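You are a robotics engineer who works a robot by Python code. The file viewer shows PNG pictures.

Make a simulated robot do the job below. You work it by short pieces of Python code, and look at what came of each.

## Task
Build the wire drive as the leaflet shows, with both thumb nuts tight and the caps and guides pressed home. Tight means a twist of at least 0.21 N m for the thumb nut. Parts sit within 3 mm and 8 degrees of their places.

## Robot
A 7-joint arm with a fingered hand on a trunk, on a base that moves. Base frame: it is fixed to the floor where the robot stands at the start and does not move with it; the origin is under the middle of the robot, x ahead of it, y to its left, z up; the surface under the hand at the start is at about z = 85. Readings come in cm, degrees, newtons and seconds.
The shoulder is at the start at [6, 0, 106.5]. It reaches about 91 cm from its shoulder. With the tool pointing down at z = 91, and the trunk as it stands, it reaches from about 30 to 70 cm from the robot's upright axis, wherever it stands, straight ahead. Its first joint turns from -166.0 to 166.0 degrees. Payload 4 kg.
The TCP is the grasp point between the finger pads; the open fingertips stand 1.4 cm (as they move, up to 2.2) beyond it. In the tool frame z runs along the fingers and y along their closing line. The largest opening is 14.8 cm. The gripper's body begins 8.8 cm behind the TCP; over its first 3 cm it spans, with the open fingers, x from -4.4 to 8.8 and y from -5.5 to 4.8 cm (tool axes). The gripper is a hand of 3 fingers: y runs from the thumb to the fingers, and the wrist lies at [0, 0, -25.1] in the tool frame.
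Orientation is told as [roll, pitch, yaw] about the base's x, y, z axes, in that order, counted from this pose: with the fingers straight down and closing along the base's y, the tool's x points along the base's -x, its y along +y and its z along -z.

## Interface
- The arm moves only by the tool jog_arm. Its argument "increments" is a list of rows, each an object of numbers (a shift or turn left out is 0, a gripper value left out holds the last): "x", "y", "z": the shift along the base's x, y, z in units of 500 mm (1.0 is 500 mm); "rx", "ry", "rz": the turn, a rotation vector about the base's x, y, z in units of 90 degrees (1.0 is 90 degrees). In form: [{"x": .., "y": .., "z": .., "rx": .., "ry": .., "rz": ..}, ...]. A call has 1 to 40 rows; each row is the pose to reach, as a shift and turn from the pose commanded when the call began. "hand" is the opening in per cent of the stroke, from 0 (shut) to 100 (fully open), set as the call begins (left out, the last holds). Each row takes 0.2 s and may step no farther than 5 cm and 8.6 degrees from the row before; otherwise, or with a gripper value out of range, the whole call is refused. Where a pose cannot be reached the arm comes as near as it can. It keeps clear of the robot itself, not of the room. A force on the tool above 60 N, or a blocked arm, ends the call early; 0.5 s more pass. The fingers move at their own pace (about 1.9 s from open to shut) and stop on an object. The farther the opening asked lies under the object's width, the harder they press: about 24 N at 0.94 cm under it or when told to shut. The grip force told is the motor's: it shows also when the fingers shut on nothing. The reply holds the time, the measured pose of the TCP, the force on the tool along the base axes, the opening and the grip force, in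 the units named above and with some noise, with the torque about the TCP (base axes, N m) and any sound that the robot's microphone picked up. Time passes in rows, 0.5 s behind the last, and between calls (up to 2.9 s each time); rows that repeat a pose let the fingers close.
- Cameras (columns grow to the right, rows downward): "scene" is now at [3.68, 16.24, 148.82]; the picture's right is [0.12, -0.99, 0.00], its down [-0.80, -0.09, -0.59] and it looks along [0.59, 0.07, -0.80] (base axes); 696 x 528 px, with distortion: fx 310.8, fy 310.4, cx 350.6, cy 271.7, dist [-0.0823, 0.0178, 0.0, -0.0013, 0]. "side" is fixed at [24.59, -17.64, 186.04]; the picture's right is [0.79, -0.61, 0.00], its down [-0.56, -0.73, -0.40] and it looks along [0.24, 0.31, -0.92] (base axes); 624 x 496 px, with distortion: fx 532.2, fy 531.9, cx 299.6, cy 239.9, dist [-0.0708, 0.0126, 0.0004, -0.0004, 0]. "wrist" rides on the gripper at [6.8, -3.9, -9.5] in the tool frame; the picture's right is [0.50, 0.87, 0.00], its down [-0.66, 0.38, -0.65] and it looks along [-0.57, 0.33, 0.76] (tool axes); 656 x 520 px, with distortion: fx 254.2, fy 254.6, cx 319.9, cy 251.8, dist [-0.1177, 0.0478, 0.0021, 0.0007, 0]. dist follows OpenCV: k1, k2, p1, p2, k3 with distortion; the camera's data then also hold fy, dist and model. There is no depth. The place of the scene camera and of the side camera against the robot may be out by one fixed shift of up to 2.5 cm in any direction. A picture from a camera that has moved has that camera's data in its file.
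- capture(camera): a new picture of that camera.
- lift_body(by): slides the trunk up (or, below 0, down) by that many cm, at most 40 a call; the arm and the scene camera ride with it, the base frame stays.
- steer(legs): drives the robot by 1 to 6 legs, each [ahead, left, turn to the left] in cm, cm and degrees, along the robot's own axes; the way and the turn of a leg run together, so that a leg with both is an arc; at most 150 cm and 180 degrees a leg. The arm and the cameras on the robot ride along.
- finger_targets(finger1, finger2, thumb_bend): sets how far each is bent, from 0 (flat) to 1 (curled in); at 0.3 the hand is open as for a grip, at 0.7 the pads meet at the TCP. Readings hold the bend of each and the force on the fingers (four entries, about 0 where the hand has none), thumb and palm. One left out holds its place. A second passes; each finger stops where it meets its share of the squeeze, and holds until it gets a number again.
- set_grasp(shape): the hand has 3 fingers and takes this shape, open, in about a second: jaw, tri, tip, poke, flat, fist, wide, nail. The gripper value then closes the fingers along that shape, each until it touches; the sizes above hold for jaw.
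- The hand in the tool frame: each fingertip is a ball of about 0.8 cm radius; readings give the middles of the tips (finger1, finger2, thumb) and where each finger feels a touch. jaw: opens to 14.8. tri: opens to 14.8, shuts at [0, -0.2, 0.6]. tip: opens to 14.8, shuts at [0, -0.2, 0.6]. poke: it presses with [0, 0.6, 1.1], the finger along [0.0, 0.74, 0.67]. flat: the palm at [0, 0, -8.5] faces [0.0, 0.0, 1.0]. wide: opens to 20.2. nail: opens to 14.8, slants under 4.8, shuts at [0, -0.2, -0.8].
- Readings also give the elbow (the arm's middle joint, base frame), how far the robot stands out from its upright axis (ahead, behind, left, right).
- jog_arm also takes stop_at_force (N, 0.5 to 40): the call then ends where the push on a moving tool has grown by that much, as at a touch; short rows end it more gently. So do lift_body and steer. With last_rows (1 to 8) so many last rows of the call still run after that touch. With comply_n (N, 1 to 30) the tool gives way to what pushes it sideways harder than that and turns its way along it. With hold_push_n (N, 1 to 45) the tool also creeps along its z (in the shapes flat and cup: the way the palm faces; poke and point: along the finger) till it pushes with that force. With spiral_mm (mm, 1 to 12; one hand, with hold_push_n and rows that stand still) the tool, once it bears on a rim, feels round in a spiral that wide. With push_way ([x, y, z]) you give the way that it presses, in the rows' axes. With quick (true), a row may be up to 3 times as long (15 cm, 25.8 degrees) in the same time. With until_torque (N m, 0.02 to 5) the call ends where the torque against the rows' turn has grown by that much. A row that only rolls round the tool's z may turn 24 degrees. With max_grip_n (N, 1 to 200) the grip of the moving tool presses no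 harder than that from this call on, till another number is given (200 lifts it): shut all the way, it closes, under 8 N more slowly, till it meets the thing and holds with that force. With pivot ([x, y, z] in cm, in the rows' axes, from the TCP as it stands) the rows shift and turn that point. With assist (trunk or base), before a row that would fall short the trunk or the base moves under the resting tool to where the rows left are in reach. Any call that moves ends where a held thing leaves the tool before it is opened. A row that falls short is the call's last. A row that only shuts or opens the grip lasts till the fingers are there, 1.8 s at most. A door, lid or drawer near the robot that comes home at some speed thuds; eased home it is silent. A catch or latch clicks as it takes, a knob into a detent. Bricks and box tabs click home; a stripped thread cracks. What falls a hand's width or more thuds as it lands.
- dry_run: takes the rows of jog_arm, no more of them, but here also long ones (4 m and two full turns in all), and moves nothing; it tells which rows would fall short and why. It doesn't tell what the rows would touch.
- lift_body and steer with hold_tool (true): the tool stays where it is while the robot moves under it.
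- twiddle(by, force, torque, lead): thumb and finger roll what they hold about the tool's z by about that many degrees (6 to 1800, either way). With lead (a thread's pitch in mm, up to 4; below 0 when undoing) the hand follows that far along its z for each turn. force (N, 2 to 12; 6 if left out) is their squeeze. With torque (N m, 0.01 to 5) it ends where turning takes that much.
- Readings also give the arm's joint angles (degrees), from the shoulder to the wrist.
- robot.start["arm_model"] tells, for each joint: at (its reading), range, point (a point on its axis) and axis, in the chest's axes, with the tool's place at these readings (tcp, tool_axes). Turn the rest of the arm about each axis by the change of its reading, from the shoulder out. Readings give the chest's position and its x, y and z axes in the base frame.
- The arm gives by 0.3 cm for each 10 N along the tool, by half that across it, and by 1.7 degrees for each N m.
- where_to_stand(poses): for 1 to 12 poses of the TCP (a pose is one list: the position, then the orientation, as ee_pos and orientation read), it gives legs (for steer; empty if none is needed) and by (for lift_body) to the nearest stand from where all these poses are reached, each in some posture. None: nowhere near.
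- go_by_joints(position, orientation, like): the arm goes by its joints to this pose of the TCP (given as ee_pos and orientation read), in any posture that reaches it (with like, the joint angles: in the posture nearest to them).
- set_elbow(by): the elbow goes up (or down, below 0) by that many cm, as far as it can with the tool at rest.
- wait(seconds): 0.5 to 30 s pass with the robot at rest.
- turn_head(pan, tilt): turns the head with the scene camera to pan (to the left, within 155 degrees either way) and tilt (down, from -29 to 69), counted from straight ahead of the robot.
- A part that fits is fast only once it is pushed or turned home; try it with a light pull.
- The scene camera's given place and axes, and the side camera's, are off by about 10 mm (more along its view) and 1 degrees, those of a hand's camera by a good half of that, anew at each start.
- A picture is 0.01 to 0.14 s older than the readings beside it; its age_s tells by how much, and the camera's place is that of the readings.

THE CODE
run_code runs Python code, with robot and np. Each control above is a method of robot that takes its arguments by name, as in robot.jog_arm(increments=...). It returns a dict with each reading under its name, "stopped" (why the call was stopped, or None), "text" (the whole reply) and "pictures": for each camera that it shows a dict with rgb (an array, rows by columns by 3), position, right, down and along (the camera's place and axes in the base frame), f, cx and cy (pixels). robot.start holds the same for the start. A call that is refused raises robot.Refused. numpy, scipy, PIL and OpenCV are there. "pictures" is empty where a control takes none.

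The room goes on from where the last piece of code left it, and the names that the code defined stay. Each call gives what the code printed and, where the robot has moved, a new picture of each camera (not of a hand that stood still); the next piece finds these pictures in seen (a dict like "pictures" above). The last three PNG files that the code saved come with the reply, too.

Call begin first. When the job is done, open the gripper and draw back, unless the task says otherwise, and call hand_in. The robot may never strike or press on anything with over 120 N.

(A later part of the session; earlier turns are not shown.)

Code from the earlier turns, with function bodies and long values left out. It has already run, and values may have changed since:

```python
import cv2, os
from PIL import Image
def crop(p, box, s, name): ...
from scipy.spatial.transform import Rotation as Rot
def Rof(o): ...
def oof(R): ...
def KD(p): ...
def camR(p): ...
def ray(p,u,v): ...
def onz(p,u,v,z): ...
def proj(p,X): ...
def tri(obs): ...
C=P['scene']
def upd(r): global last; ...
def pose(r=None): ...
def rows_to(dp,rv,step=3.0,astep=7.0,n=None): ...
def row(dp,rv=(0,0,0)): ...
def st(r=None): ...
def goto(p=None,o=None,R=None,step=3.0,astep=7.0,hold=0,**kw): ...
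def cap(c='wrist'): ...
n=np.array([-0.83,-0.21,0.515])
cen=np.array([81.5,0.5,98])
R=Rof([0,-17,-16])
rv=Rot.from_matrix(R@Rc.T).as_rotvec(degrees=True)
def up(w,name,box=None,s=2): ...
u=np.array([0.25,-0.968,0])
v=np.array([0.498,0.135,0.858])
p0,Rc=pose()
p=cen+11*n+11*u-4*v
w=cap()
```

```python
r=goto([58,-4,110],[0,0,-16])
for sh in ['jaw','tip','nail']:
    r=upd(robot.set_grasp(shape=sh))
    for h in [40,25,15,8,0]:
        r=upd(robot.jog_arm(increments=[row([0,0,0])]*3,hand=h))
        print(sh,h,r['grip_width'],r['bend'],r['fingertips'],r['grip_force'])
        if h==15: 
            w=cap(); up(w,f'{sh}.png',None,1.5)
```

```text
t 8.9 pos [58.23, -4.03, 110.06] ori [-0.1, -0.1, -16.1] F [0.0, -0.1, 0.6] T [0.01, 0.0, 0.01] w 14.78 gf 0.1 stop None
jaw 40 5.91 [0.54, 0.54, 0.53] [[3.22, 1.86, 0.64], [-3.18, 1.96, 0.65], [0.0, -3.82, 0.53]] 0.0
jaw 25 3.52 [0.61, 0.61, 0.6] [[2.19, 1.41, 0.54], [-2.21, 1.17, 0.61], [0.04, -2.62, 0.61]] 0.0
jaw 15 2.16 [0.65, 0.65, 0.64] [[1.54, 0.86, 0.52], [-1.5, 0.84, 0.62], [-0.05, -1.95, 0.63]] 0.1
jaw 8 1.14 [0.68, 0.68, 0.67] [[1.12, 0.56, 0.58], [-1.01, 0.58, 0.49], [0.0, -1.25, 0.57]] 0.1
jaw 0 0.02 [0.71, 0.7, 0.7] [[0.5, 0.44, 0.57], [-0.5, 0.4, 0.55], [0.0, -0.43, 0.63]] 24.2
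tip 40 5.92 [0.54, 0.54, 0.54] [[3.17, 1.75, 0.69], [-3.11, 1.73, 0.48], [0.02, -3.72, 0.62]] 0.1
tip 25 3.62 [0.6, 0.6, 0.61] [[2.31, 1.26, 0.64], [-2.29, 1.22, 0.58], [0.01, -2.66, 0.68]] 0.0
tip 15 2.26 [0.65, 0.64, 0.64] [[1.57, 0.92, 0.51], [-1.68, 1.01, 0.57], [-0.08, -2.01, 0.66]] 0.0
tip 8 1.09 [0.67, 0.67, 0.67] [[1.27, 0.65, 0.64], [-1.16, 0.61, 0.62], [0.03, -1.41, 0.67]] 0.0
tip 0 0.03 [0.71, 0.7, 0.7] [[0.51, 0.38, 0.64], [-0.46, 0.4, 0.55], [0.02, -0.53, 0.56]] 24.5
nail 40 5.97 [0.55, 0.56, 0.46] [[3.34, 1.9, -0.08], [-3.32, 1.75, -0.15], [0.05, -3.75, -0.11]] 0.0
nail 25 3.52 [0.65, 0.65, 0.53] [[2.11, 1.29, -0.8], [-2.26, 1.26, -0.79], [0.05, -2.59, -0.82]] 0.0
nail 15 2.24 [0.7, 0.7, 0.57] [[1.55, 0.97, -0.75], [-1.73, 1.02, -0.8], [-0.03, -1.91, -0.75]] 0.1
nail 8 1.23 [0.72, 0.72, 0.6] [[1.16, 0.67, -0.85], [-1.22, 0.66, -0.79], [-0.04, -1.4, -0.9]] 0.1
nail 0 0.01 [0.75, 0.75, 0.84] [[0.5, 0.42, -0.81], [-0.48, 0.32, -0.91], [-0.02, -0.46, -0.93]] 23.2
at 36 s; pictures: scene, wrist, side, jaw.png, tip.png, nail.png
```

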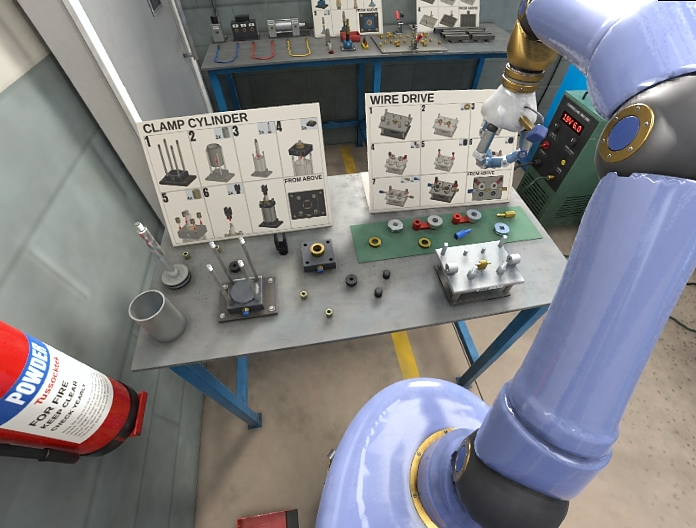

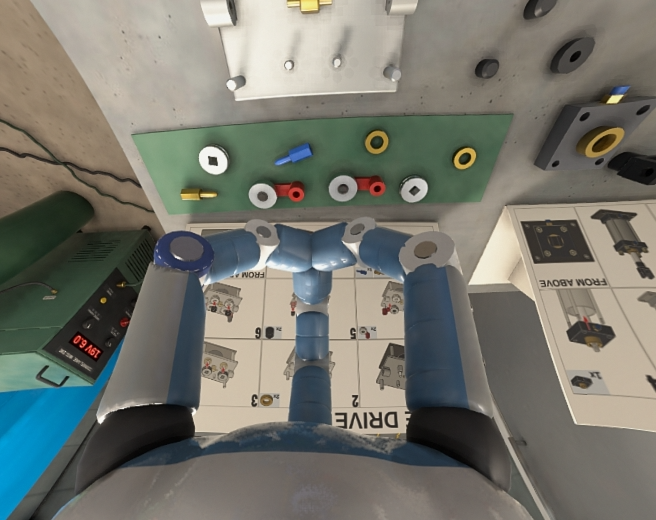

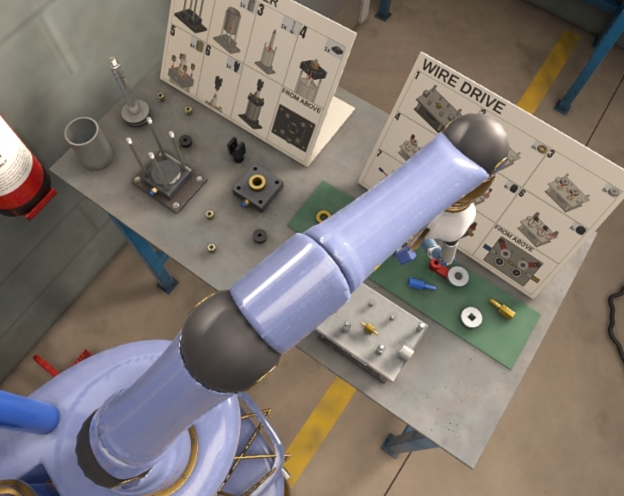

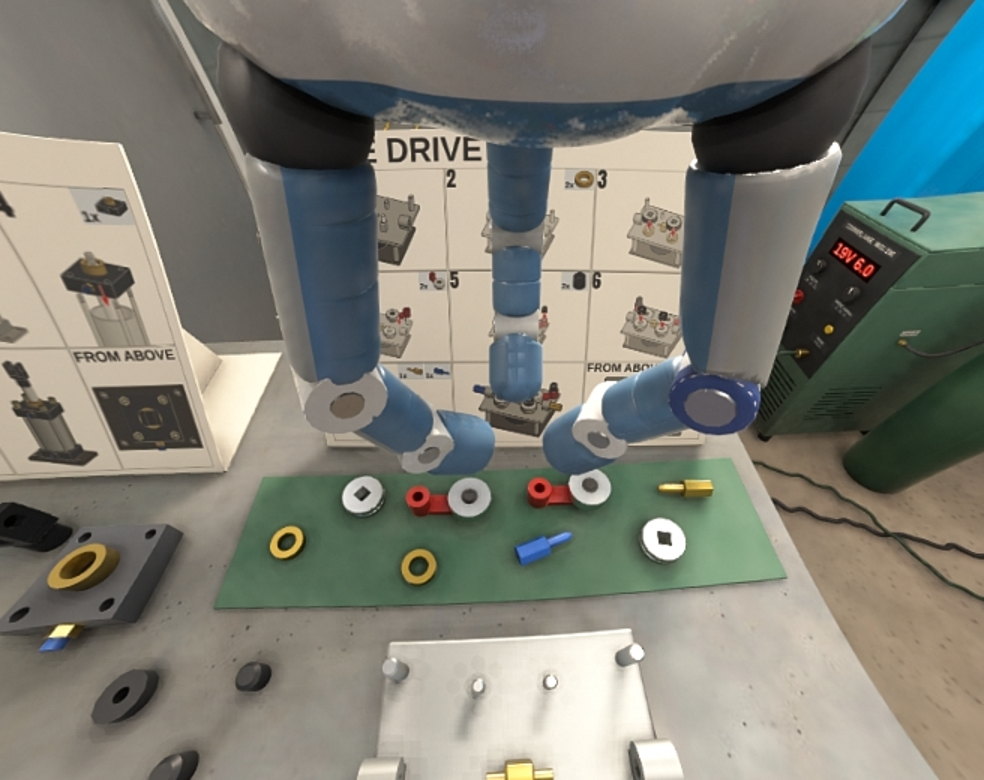

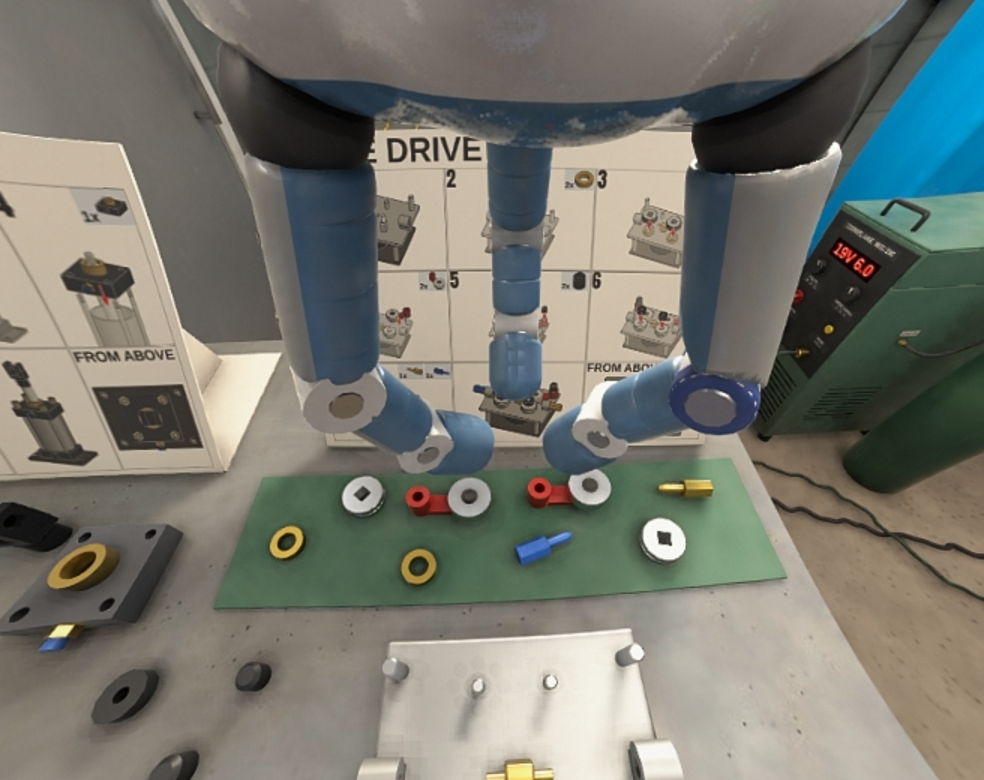

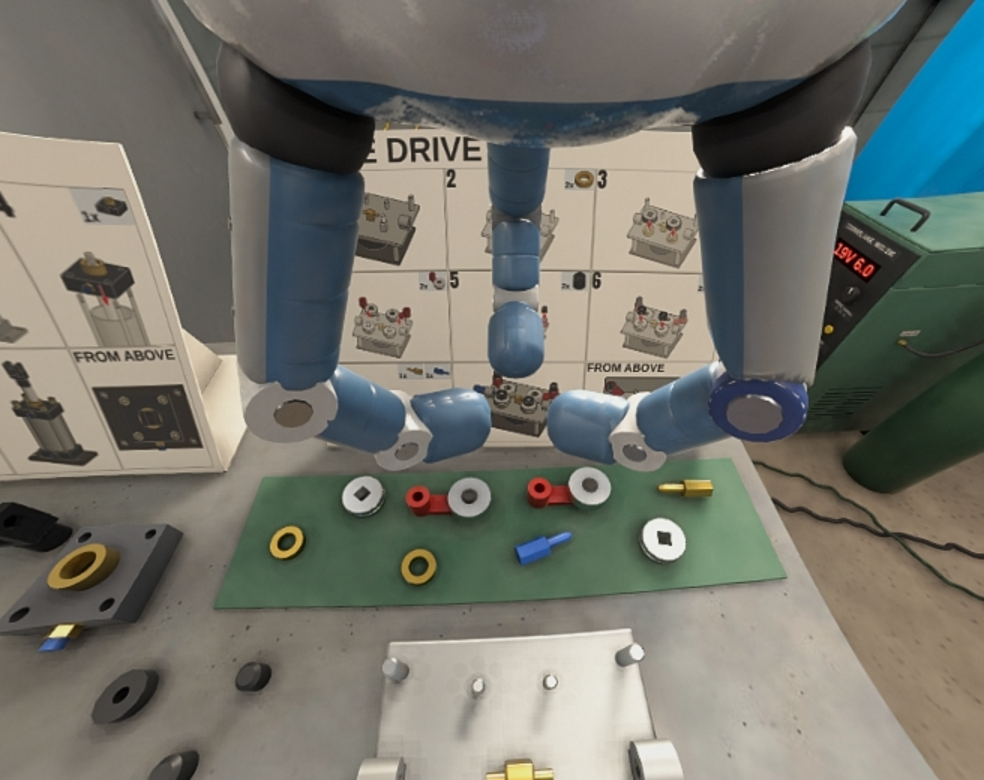

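```python
r=upd(robot.set_grasp(shape='jaw'))
for uv in [(255,425),(465,382)]: print('leg',onz(C,*uv,0))
for nm,uv in dict(nut2=(236,266),nut1=(351,281),cap1=(386,274),cap2=(378,293),brass=(507,214),roll2=(502,228.5)).items(): print(nm,onz(C,*uv,86))
print(robot.where_to_stand(poses=[[73,-15,87,0,0,-16],[44,-8,93,0,0,0],[50,42,87,0,0,0],[42,16,86,0,0,0]])['text'])
```

```text
leg [23.73 61.33  0.  ]
leg [ 53.94 -33.23  -0.  ]
nut2 [48.21 51.17 86.  ]
nut1 [47.02 21.23 86.  ]
cap1 [50.16 12.77 86.  ]
cap2 [44.29 14.39 86.  ]
brass [ 76.74 -22.48  86.  ]
roll2 [ 70.28 -19.79  86.  ]
legs: [[15.0, 0.0, 0.0], [0.0, 0.0, 15.0]]
by: 0.0
at 36 s; pictures: scene, wrist, side
```

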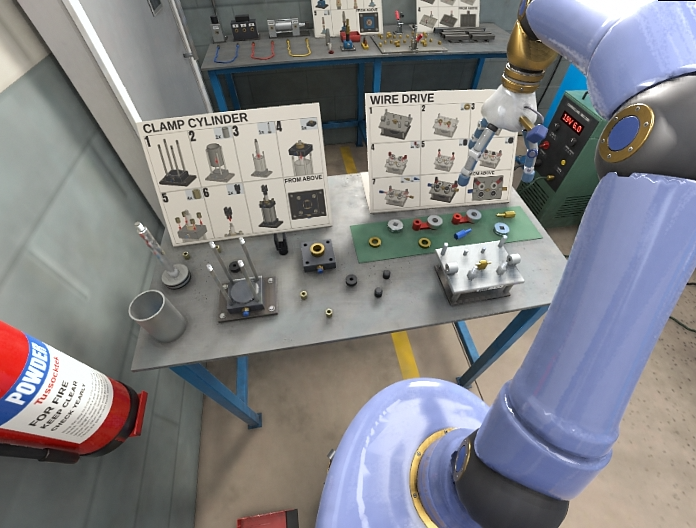

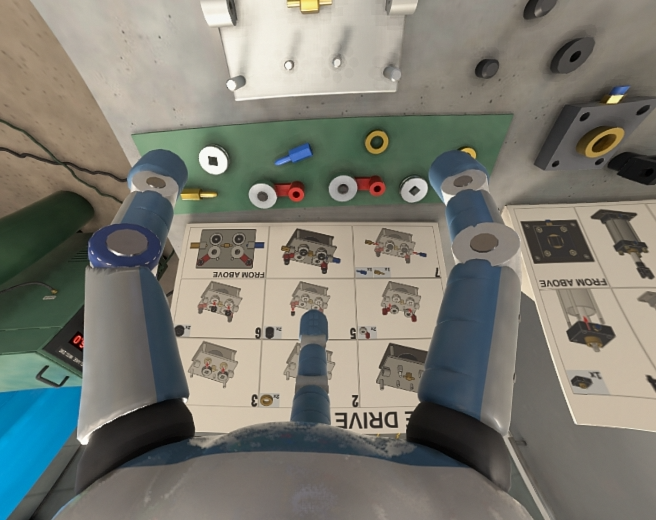

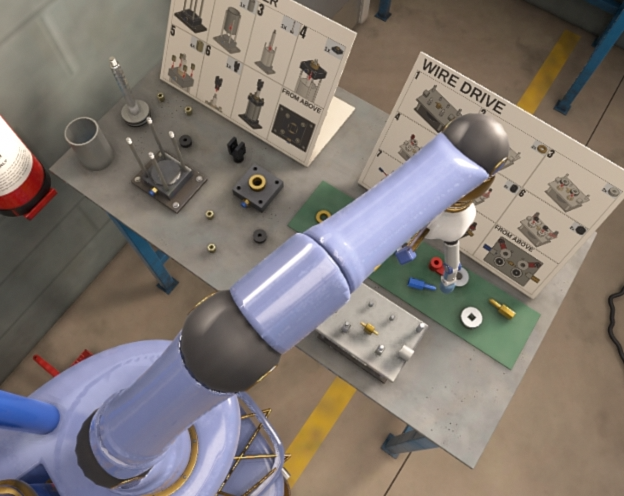

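```python
r=goto([48,-4,112],[0,0,-16],hand=100)
r=upd(robot.steer(legs=[[8,0,0]],stop_at_force=10)); print(r['text'])
r=upd(robot.turn_head(pan=-3,tilt=55)); 
rs=[robot.wait(seconds=0.5) for i in range(8)]
print(np.array([x['ee_pos']+x['orientation']+x['ft_force']+x['wrist_torque'] for x in rs]))
upd(rs[-1]); print(rs[-1]['text'])
```

```text
t 37.7 pos [48.08, -4.2, 111.98] ori [0.0, -0.2, -16.1] F [1.2, 0.9, -0.7] T [0.0, -0.01, 0.01] w 14.68 gf 0.1 stop None
time: 39.9
ee_pos: [56.19, -4.08, 111.94]
orientation: [-0.1, 0.1, -16.1]
ft_force: [0.0, -1.1, 0.5]
wrist_torque: [0.01, 0.01, -0.01]
grip_width: 14.68
grip_force: 0.1
shape: jaw
bend: [0.3, 0.3, 0.3]
finger forces: [0.0, 0.0, 0.0, 0.0, 0.0, 0.1]
fingertips: [[7.16, 4.05, 0.6], [-7.09, 4.12, 0.55], [0.01, -8.16, 0.56]]
joint angles: [26.5, 11.5, 24.9, 89.1, -4.9, 80.6, -75.2]
elbow: [23.69, -3.08, 138.61]
trunk travel left (down, up): [-50.0, 9.0]
robot x, y, heading: [8.23, 0.12, -0.2]
stands out: [57.2, 32.3, 33.6, 26.1]
chest position: [8.05, 0.07, 106.49]
chest axes: [[1.0, 0.0, -0.0006], [0.0, 1.0, 0.0], [0.0006, 0.0, 1.0]]
head pan, tilt: [6.7, 53.5]
[[ 55.95  -4.11 112.06  -0.1    0.1  -16.1    0.    -0.1    0.     0.01  -0.02  -0.01]
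 [ 55.95  -4.11 112.06  -0.1    0.1  -16.1   -0.9   -0.6   -0.3   -0.01   0.     0.01]
 [ 55.95  -4.11 112.06  -0.1    0.1  -16.1    0.1   -0.3   -0.3   -0.01   0.    -0.02]
 [ 55.95  -4.11 112.06  -0.1    0.1  -16.1   -1.5    0.4   -0.2   -0.01   0.02   0.02]
 [ 55.95  -4.11 112.06  -0.1    0.1  -16.1   -0.2    0.4   -0.1   -0.02   0.    -0.03]
 [ 55.95  -4.11 112.06  -0.1    0.1  -16.1    0.1    0.2    0.8   -0.01   0.     0.  ]
 [ 55.95  -4.11 112.06  -0.1    0.1  -16.1   -0.8   -0.7    0.3    0.     0.     0.  ]
 [ 55.95  -4.11 112.06  -0.1    0.1  -16.1    0.4    0.     0.3   -0.01  -0.04   0.  ]]
time: 45.1
ee_pos: [55.95, -4.11, 112.06]
orientation: [-0.1, 0.1, -16.1]
ft_force: [0.4, 0.0, 0.3]
mean force: [0.01, 0.05, 0.0]
wrist_torque: [-0.01, -0.04, 0.0]
grip_width: 14.68
grip_force: 0.1
shape: jaw
bend: [0.3, 0.3, 0.3]
finger forces: [0.0, 0.0, 0.0, 0.0, 0.0, 0.1]
fingertips: [[7.16, 4.05, 0.6], [-7.09, 4.12, 0.55], [0.01, -8.16, 0.56]]
joint angles: [26.5, 11.5, 24.9, 89.1, -4.9, 80.6, -75.2]
elbow: [23.44, -3.03, 138.93]
trunk travel left (down, up): [-50.0, 9.0]
robot x, y, heading: [8.21, 0.12, -0.2]
stands out: [57.1, 32.3, 32.9, 26.1]
chest position: [8.08, 0.05, 106.43]
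chest axes: [[1.0, 0.0, -0.0001], [0.0, 1.0, 0.0], [0.0001, 0.0, 1.0]]
head pan, tilt: [-3.1, 54.9]
at 45 s; pictures: scene, wrist, side
```

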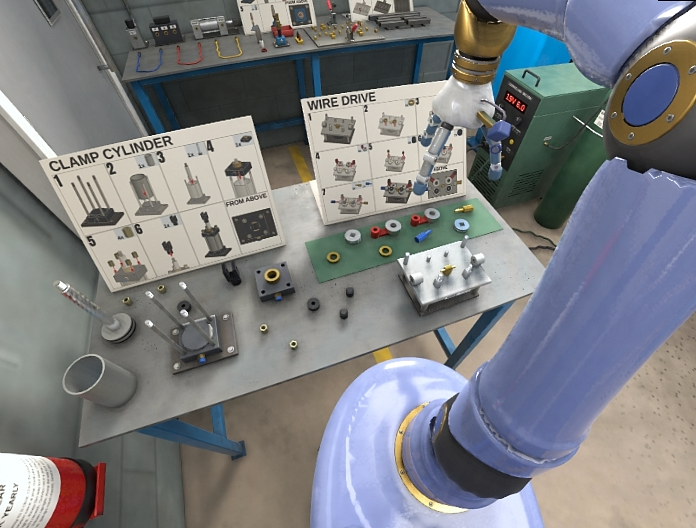

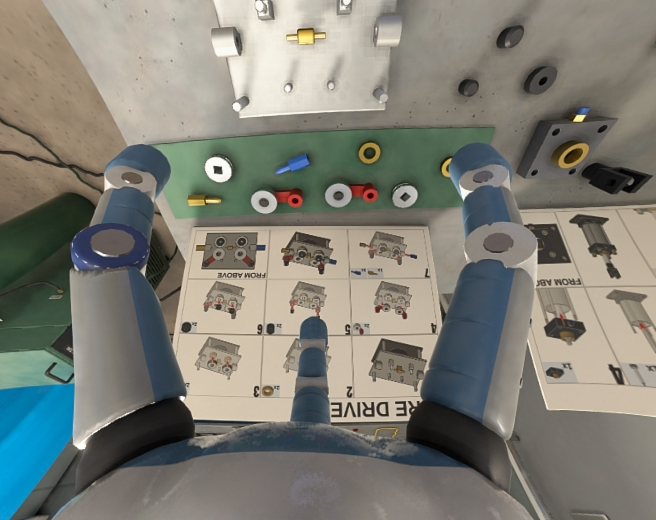

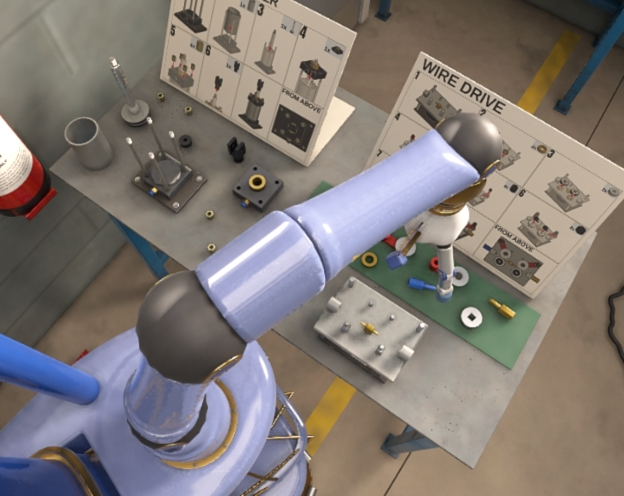

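```python
views=[]
def snap(tag=''):
    r=upd(robot.wait(seconds=0.5))
    w=dict(cap()); w['ee']=np.array(r['ee_pos']); w['ori']=np.array(r['orientation']); w['tag']=tag; w['r']={k:v for k,v in r.items() if k!='pictures'}
    views.append(w); return w
T=np.array([47,-7,92.])
for yaw in [44,-16,-76,-136,-196]:
    h=np.radians(yaw+30)
    p=T+np.array([0,0,11])-3*np.array([np.cos(h),np.sin(h),0])
    goto(p,[0,0,yaw]); w=snap('base%d'%yaw)
    R=Rof(w['ori']); print('cam in tool',np.round(R.T@(w['position']-w['ee']),3), np.round(R.T@w['along'],4).tolist(), w['r']['joint angles'])
def mosaic(ws,name,cols=2,s=1,box=None):
    ims=[w['rgb'] if isinstance(w,dict) else w for w in ws]
    if box: ims=[i[box[1]:box[3],box[0]:box[2]] for i in ims]
    ims=[cv2.resize(i,None,fx=s,fy=s,interpolation=cv2.INTER_CUBIC) for i in ims]
    while len(ims)%cols: ims.append(np.zeros_like(ims[0]))
    Image.fromarray(np.vstack([np.hstack(ims[i:i+cols]) for i in range(0,len(ims),cols)])).save(name)
mosaic(views,'a.png',2,1,(0,0,656,360))
```

```text
t 47.3 pos [46.52, -9.94, 102.94] ori [0.2, -0.2, 44.0] F [-0.5, -0.4, 0.4] T [0.06, 0.04, 0.03] w 14.68 gf 0.0 stop None
cam in tool [ 6.86 -3.81 -9.42] [-0.5661, 0.3279, 0.7564] [37.8, 0.0, 20.9, 118.4, -0.1, 61.5, -150.8]
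t 49.9 pos [43.94, -7.71, 102.86] ori [0.2, -0.3, -16.0] F [-0.1, -0.2, -0.8] T [0.0, -0.02, 0.01] w 14.68 gf 0.2 stop None
cam in tool [ 6.64 -3.85 -9.52] [-0.5644, 0.3269, 0.758] [37.5, -5.5, 21.4, 123.8, 2.6, 61.1, -91.7]
t 52.5 pos [45.01, -4.65, 103.17] ori [-0.1, 0.2, -76.4] F [0.6, 0.9, 1.2] T [0.03, 0.01, -0.01] w 14.68 gf 0.0 stop None
cam in tool [ 6.72 -3.95 -9.51] [-0.5663, 0.3277, 0.7562] [37.0, -4.8, 26.6, 122.6, 2.7, 61.8, -25.6]
t 55.2 pos [47.73, -4.22, 102.89] ori [-0.2, 0.0, -136.0] F [0.6, -0.3, -0.3] T [-0.01, 0.0, 0.0] w 14.68 gf 0.1 stop None
cam in tool [ 6.72 -3.84 -9.49] [-0.5676, 0.3267, 0.7558] [35.9, 0.4, 28.7, 118.0, 0.0, 61.8, 38.6]
t 57.9 pos [49.99, -6.42, 102.9] ori [0.4, -0.4, 164.1] F [0.2, 0.7, 1.4] T [0.02, -0.02, -0.02] w 14.68 gf 0.2 stop None
cam in tool [ 6.69 -3.99 -9.6 ] [-0.567, 0.3264, 0.7565] [33.2, 4.8, 24.7, 113.3, -2.6, 62.8, 98.4]
at 58 s; pictures: scene, wrist, side, a.png
```

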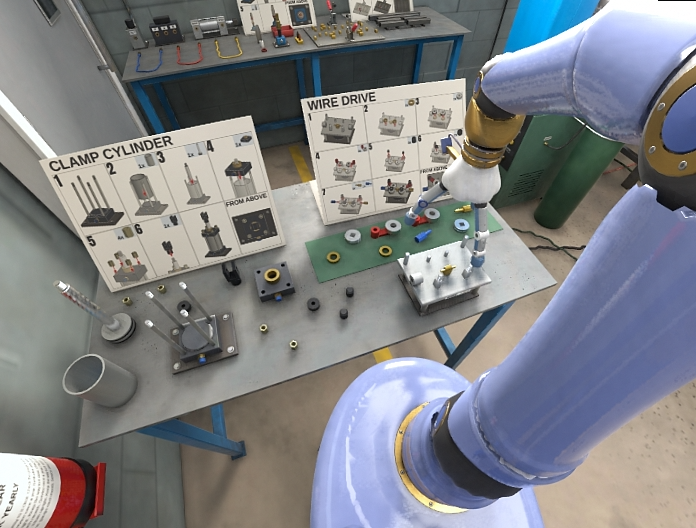

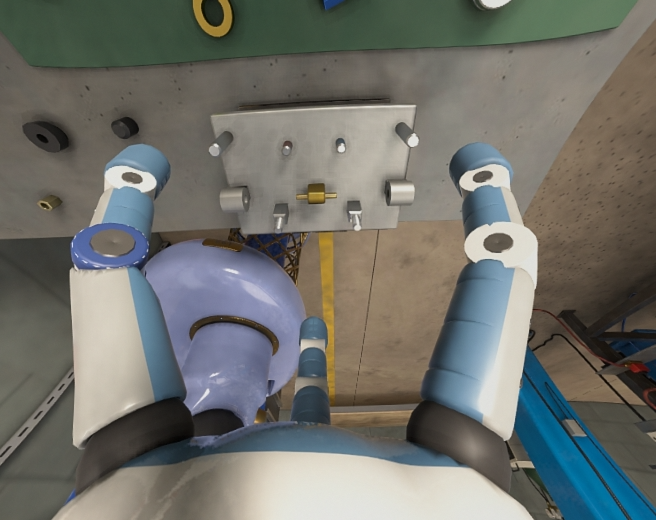

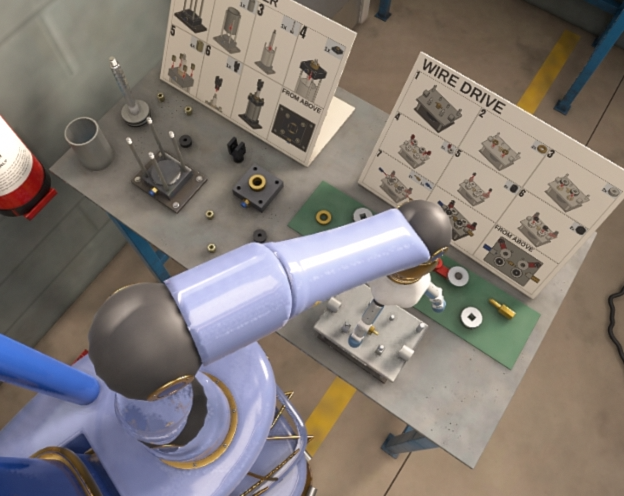

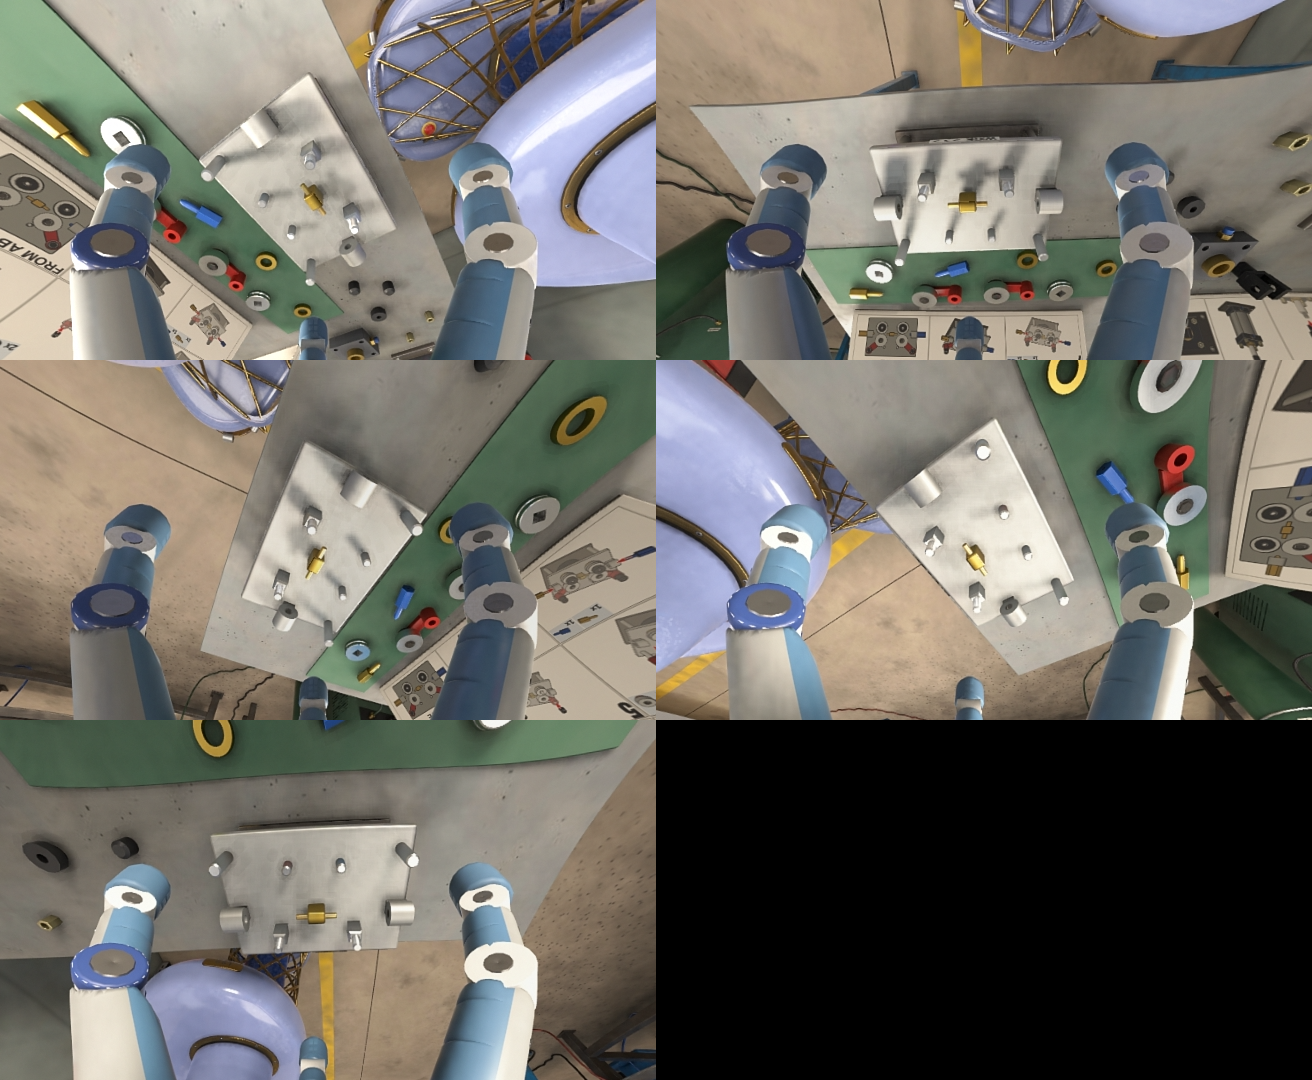

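```python
from PIL import ImageDraw
def zoom(w,box,s=5,marks=None,grid=10,gamma=1.0,polys=None):
    x0,y0,x1,y1=[int(round(b)) for b in box]
    im=w['rgb'] if isinstance(w,dict) else w
    M=np.array([[s,0,-x0*s+(s-1)/2],[0,s,-y0*s+(s-1)/2]],float)
    z=cv2.warpAffine(im,M,(int((x1-x0)*s),int((y1-y0)*s)),flags=cv2.INTER_CUBIC)
    if gamma!=1: z=(255*(z/255.)**gamma).astype(np.uint8)
    I=Image.fromarray(z); d=ImageDraw.Draw(I)
    f=lambda u,v:((u-x0+0.5)*s-0.5,(v-y0+0.5)*s-0.5)
    if grid:
        for u in range(-(-x0//grid)*grid,x1,grid):
            a=f(u,0)[0]; d.line([(a,0),(a,6)],fill=(255,0,255)); d.text((a-8,7),str(u),fill=(255,0,255))
        for v in range(-(-y0//grid)*grid,y1,grid):
            a=f(0,v)[1]; d.line([(0,a),(6,a)],fill=(255,0,255)); d.text((8,a-5),str(v),fill=(255,0,255))
    for m in (marks if marks is not None else []):
        a,b=f(m[0],m[1]); d.line([(a-5,b),(a+5,b)],fill=(255,0,0)); d.line([(a,b-5),(a,b+5)],fill=(255,0,0))
    for pl in (polys or []):
        col=(0,255,0)
        if isinstance(pl,tuple): pl,col=pl
        d.line([f(*q) for q in pl],fill=col)
    return I
boxes=[(190,65,410,295),(200,120,420,275),(230,70,440,295),(210,50,430,280),(200,90,425,245)]
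for i,nm in zip([0,1,2],'abc'): zoom(views[i],boxes[i],5).save(nm+'.png')
```

```text
at 58 s; pictures: a.png, b.png, c.png
```

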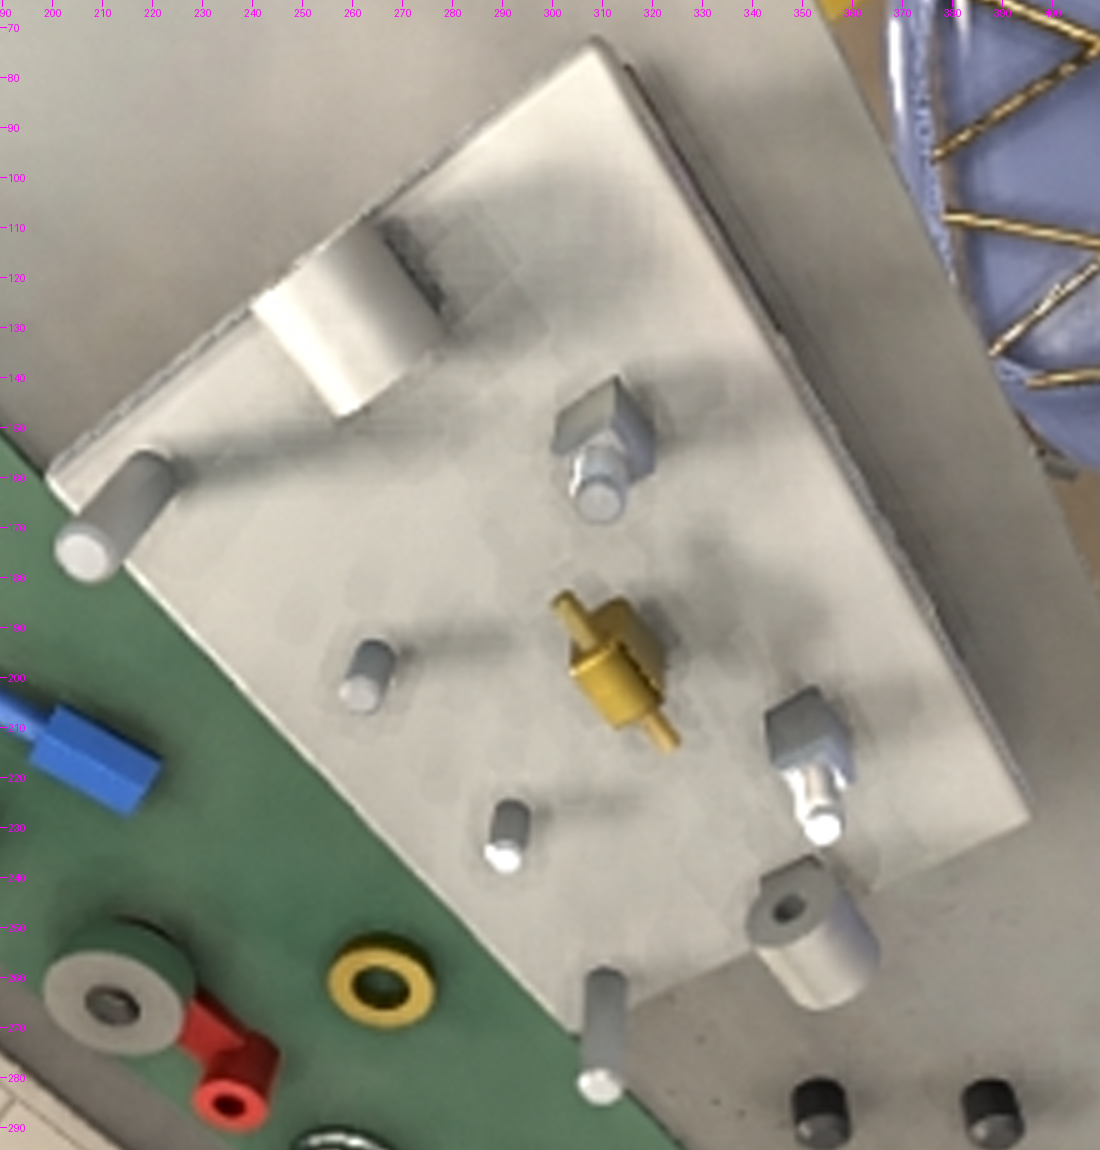

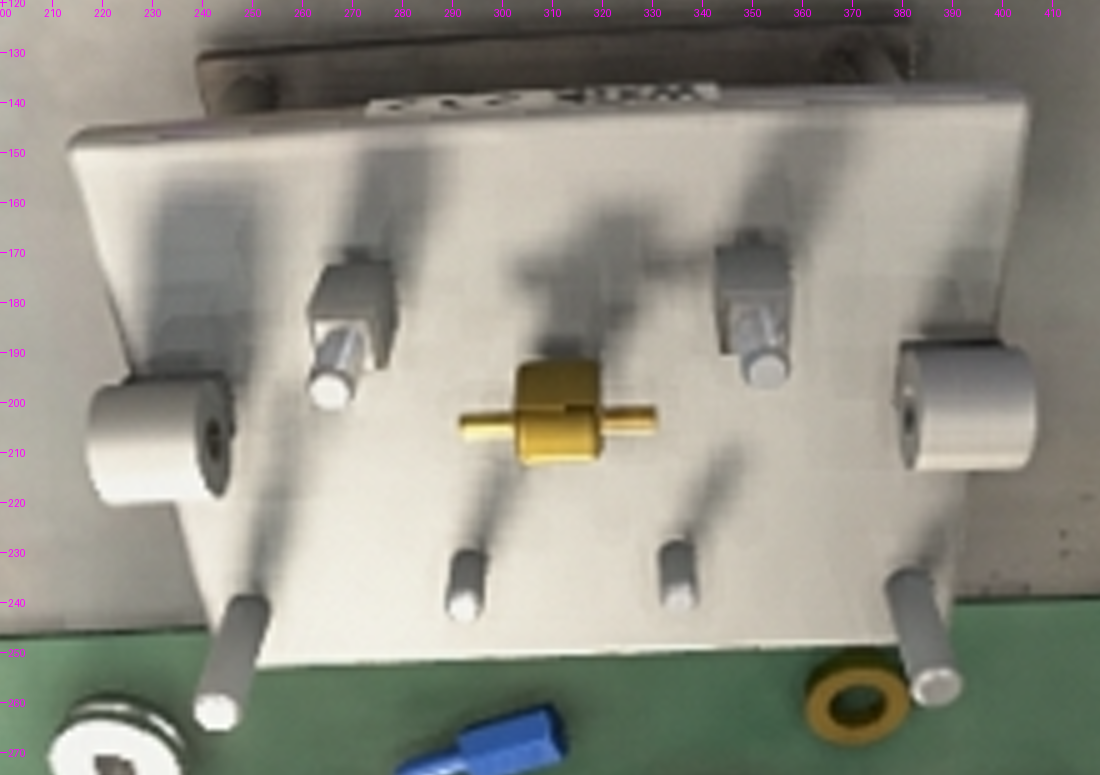

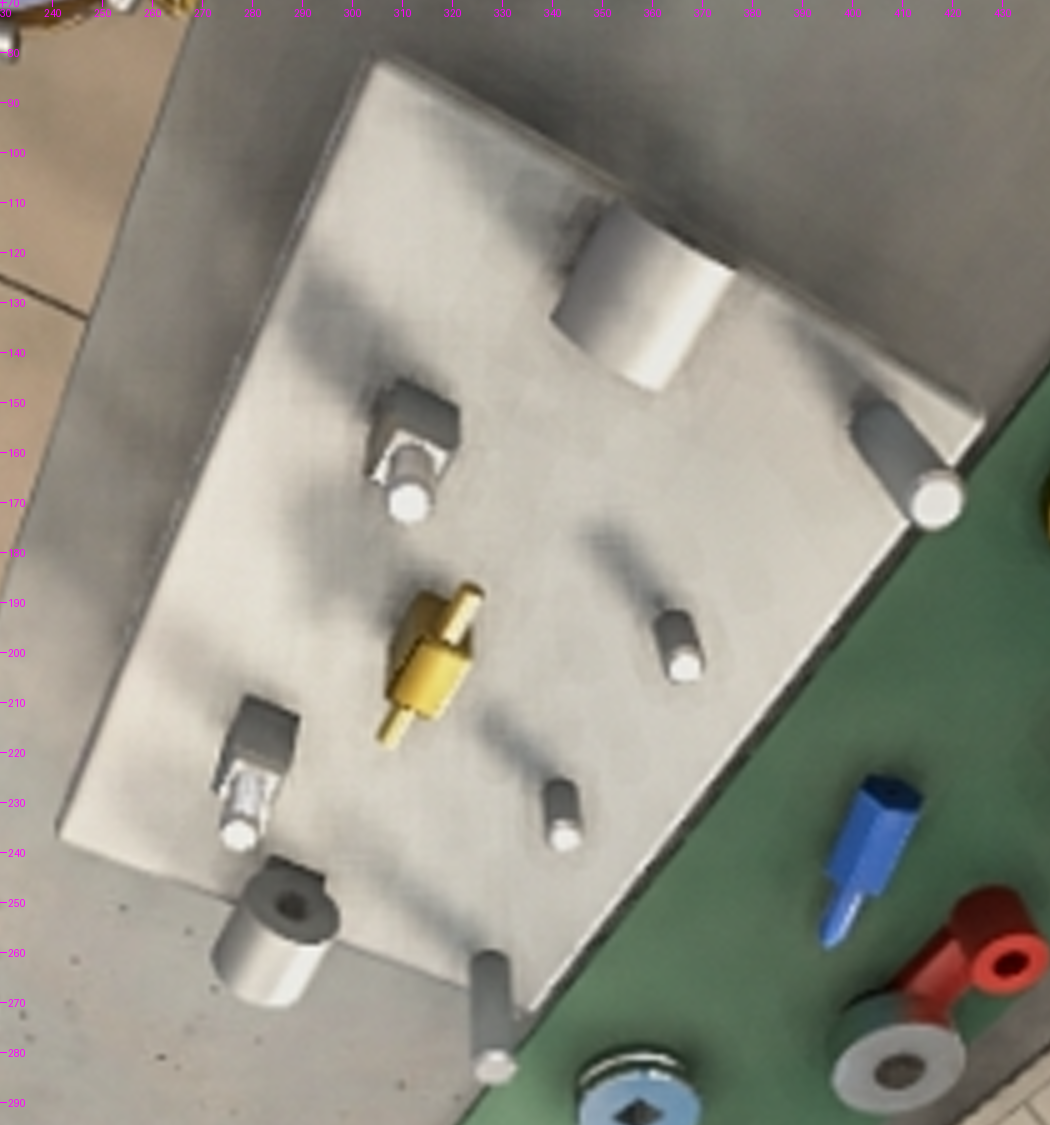

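```python
for i,nm in zip([3,4],'de'): zoom(views[i],boxes[i],5).save(nm+'.png')
```

```text
at 58 s; pictures: d.png, e.png
```

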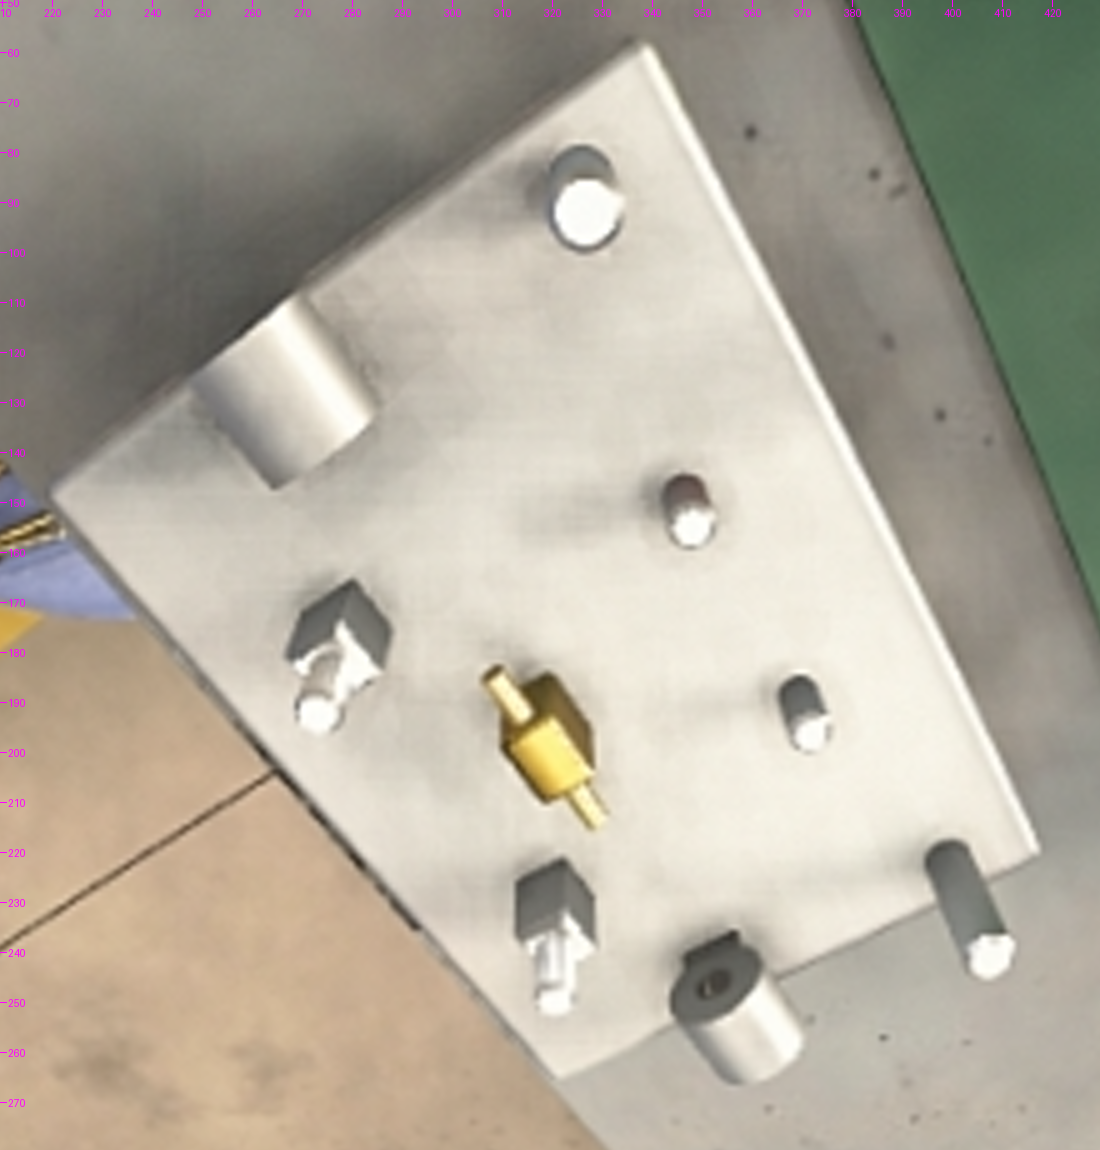

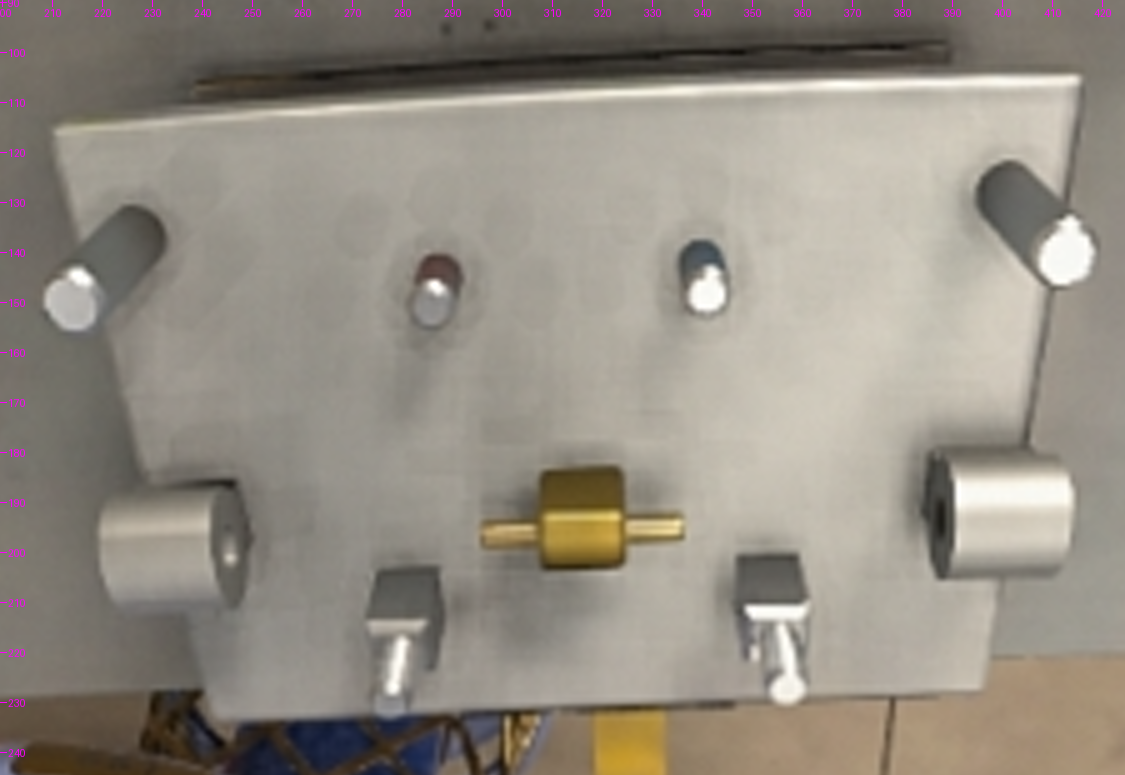

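```python
from scipy.optimize import least_squares
def uz(box,s,a,b): return (box[0]+(a+0.5)/s-0.5, box[1]+(b+0.5)/s-0.5)
clicks={0:dict(postR=(82,553),postL=(600,1086),pinR=(361,693),pinL=(505,858),shR=(599,498),shL=(822,827),cFR=(596,48),cFL=(1029,820),cBR=(48,482),ring2=(381,987)),
1:dict(postR=(216,712),postL=(937,685),pinR=(463,605),pinL=(679,594),shR=(330,390),shL=(766,370),cFR=(68,150),cFL=(1028,100),ring2=(857,705)),
2:dict(postL=(937,502),postR=(495,1068),pinL=(684,666),pinR=(565,836),shL=(408,502),shR=(238,833),cFL=(378,63),cFR=(60,836),cBL=(984,423),cBR=(528,1011),hRi=(291,906)),
3:dict(postL=(586,211),postR=(989,957),pinL=(692,527),pinR=(811,735),shL=(317,713),shR=(554,998),cBL=(647,46),cFL=(53,494),cFR=(558,1079),cBR=(1040,851),hRi=(714,983)),
4:dict(postL=(73,301),postR=(1065,254),pinL=(432,306),pinR=(707,294),shL=(391,700),shR=(787,686),cBL=(54,130),cBR=(1080,77),cFR=(985,690),cFL=(213,722))}
OBS=[(i,k,*uz(boxes[i],5,*ab)) for i,d in clicks.items() for k,ab in d.items()]
def orth(R):
    U,_,Vt=np.linalg.svd(R); return U@Vt
def corr(w,he,d=None):
    Rc=orth(camR(w)); q=dict(w)
    pos=np.array(w['position'])+Rc@he[:3]; R=Rc@Rot.from_rotvec(he[3:6],degrees=True).as_matrix()
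    if d is not None:
        pos=pos+d[:3]; R=Rot.from_rotvec(d[3:6],degrees=True).as_matrix()@R
    q['position']=pos; q['right'],q['down'],q['along']=R.T; return q
def BA(OBS,sp=None,sr=None,verbose=True):
    names=sorted({o[1] for o in OBS}); vi=sorted({o[0] for o in OBS})
    X0=np.array([tri([(views[i],u,v) for i,k,u,v in OBS if k==nm])[0] for nm in names])
    def unpack(x):
        he=x[:6]; X=x[6:6+3*len(names)].reshape(-1,3); D=x[6+3*len(names):].reshape(-1,6) if sp else None
        return he,X,D
    byv={i:([names.index(o[1]) for o in OBS if o[0]==i],np.array([o[2:4] for o in OBS if o[0]==i])) for i in vi}
    def res(x):
        he,X,D=unpack(x); out=[]
        for j,i in enumerate(vi):
            c=corr(views[i],he,None if D is None else D[j]); idx,uv=byv[i]
            out.append(((np.atleast_2d(proj(c,X[idx]))-uv)/0.3).ravel())
        out.append(he/np.array([.6,.6,.6,.6,.6,.6]))
        if sp: out.append((D/np.array([sp]*3+[sr]*3)).ravel())
        return np.concatenate(out)
    x0=np.concatenate([np.zeros(6),X0.ravel(),np.zeros(6*len(vi)) if sp else []])
    s=least_squares(res,x0,loss='soft_l1',f_scale=2); he,X,D=unpack(s.x)
    r=res(s.x)[:2*len(OBS)]*0.3
    cov=np.linalg.inv(s.jac.T@s.jac)
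    if verbose:
        print('rms px',np.sqrt(np.mean(r**2)),'he',he,'sd',np.sqrt(np.diag(cov))[:6]); 
        if sp: print(D)
    return he,dict(zip(names,X)),D
he,X,D=BA(OBS)
for k,v in X.items(): print(k,v)
he2,X2,D=BA(OBS,0.1,0.15)
for k,v in X2.items(): print(k,v)
```

```text
rms px 0.530236503629769 he [ 0.73 -1.58 -1.57  0.35 -0.48  0.49] sd [0.15 0.72 0.78 0.13 0.42 0.48]
cBL [52.43  4.17 87.21]
cBR [ 57.7  -14.11  87.03]
cFL [39.24  0.39 87.29]
cFR [ 44.45 -17.93  87.18]
hRi [ 49.36 -14.24  89.1 ]
pinL [51.31 -3.4  89.03]
pinR [52.71 -8.29 89.04]
postL [50.88  2.52 91.13]
postR [ 55.5  -13.53  91.09]
ring2 [59.97  5.6  81.41]
shL [43.99 -3.93 91.51]
shR [ 46.2  -11.72  91.47]
rms px 0.23078280506720053 he [ 0.45  0.05  0.02  0.12  0.03 -0.05] sd [0.13 0.59 0.6  0.14 0.4  0.45]
[[ 0.05  0.04  0.04 -0.05 -0.02  0.16]
 [-0.1  -0.02  0.03  0.1  -0.06 -0.17]
 [ 0.01 -0.06 -0.07 -0.02  0.03  0.05]
 [ 0.1   0.05  0.07  0.05  0.06  0.01]
 [-0.06 -0.01 -0.07 -0.06 -0.03 -0.05]]
cBL [51.37  2.18 91.64]
cBR [ 55.84 -12.67  91.67]
cFL [40.57 -1.04 91.76]
cFR [ 45.05 -15.96  91.73]
hRi [ 49.07 -13.    93.17]
pinL [50.51 -4.01 93.19]
pinR [51.71 -8.01 93.22]
postL [50.11  0.84 94.89]
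postR [ 54.04 -12.25  94.92]
ring2 [57.45  3.43 87.12]
shL [44.52 -4.52 95.22]
shR [ 46.42 -10.88  95.21]
at 58 s; pictures: none, as the robot has not moved
```

```python
for i in range(3):
    w=cap(); print(w['position'],w['along'].tolist(),w['age_s'])
for d in [0,0.001,0.02,0.02,0.05,0.1,-0.191]:
    r=upd(robot.jog_arm(increments=[row([0,0,d])])); w=cap()
    print(d,r['ee_pos'],r['orientation'],r['joint angles'],w['position'],r['chest position'])
```

```text
[ 57.58  -4.35 112.44] [-0.6403, -0.1638, -0.7506] 0.035
[ 57.58  -4.35 112.44] [-0.6403, -0.1638, -0.7506] 0.035
[ 57.58  -4.35 112.44] [-0.6403, -0.1638, -0.7506] 0.035
0 [49.98, -6.42, 102.91] [0.5, -0.3, 164.1] [33.2, 4.8, 24.7, 113.3, -2.6, 62.8, 98.4] [ 57.58  -4.35 112.44] [8.07, 0.05, 106.43]
0.001 [49.98, -6.42, 102.91] [0.5, -0.3, 164.1] [33.2, 4.8, 24.7, 113.3, -2.6, 62.8, 98.4] [ 57.58  -4.35 112.44] [8.07, 0.05, 106.43]
0.02 [49.98, -6.42, 102.91] [0.5, -0.3, 164.1] [33.2, 4.8, 24.7, 113.3, -2.6, 62.8, 98.4] [ 57.58  -4.34 112.44] [8.07, 0.05, 106.43]
0.02 [49.8, -6.34, 103.04] [0.5, -0.3, 164.1] [33.2, 4.7, 24.7, 113.2, -2.6, 62.9, 98.4] [ 57.49  -4.45 112.35] [8.07, 0.05, 106.43]
0.05 [49.86, -6.34, 103.05] [0.5, -0.3, 164.1] [33.2, 4.7, 24.7, 113.1, -2.5, 63.1, 98.3] [ 57.5   -4.47 112.48] [8.07, 0.05, 106.43]
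0.1 [49.88, -6.29, 103.28] [0.5, -0.3, 164.1] [33.2, 4.6, 24.7, 113.0, -2.5, 63.2, 98.3] [ 57.54  -4.43 112.53] [8.07, 0.05, 106.43]
-0.191 [49.82, -6.38, 102.95] [0.5, -0.3, 164.1] [33.1, 4.8, 24.7, 113.2, -2.6, 62.8, 98.4] [ 57.48  -4.35 112.38] [8.08, 0.04, 106.43]
at 61 s; pictures: scene, wrist, side
```

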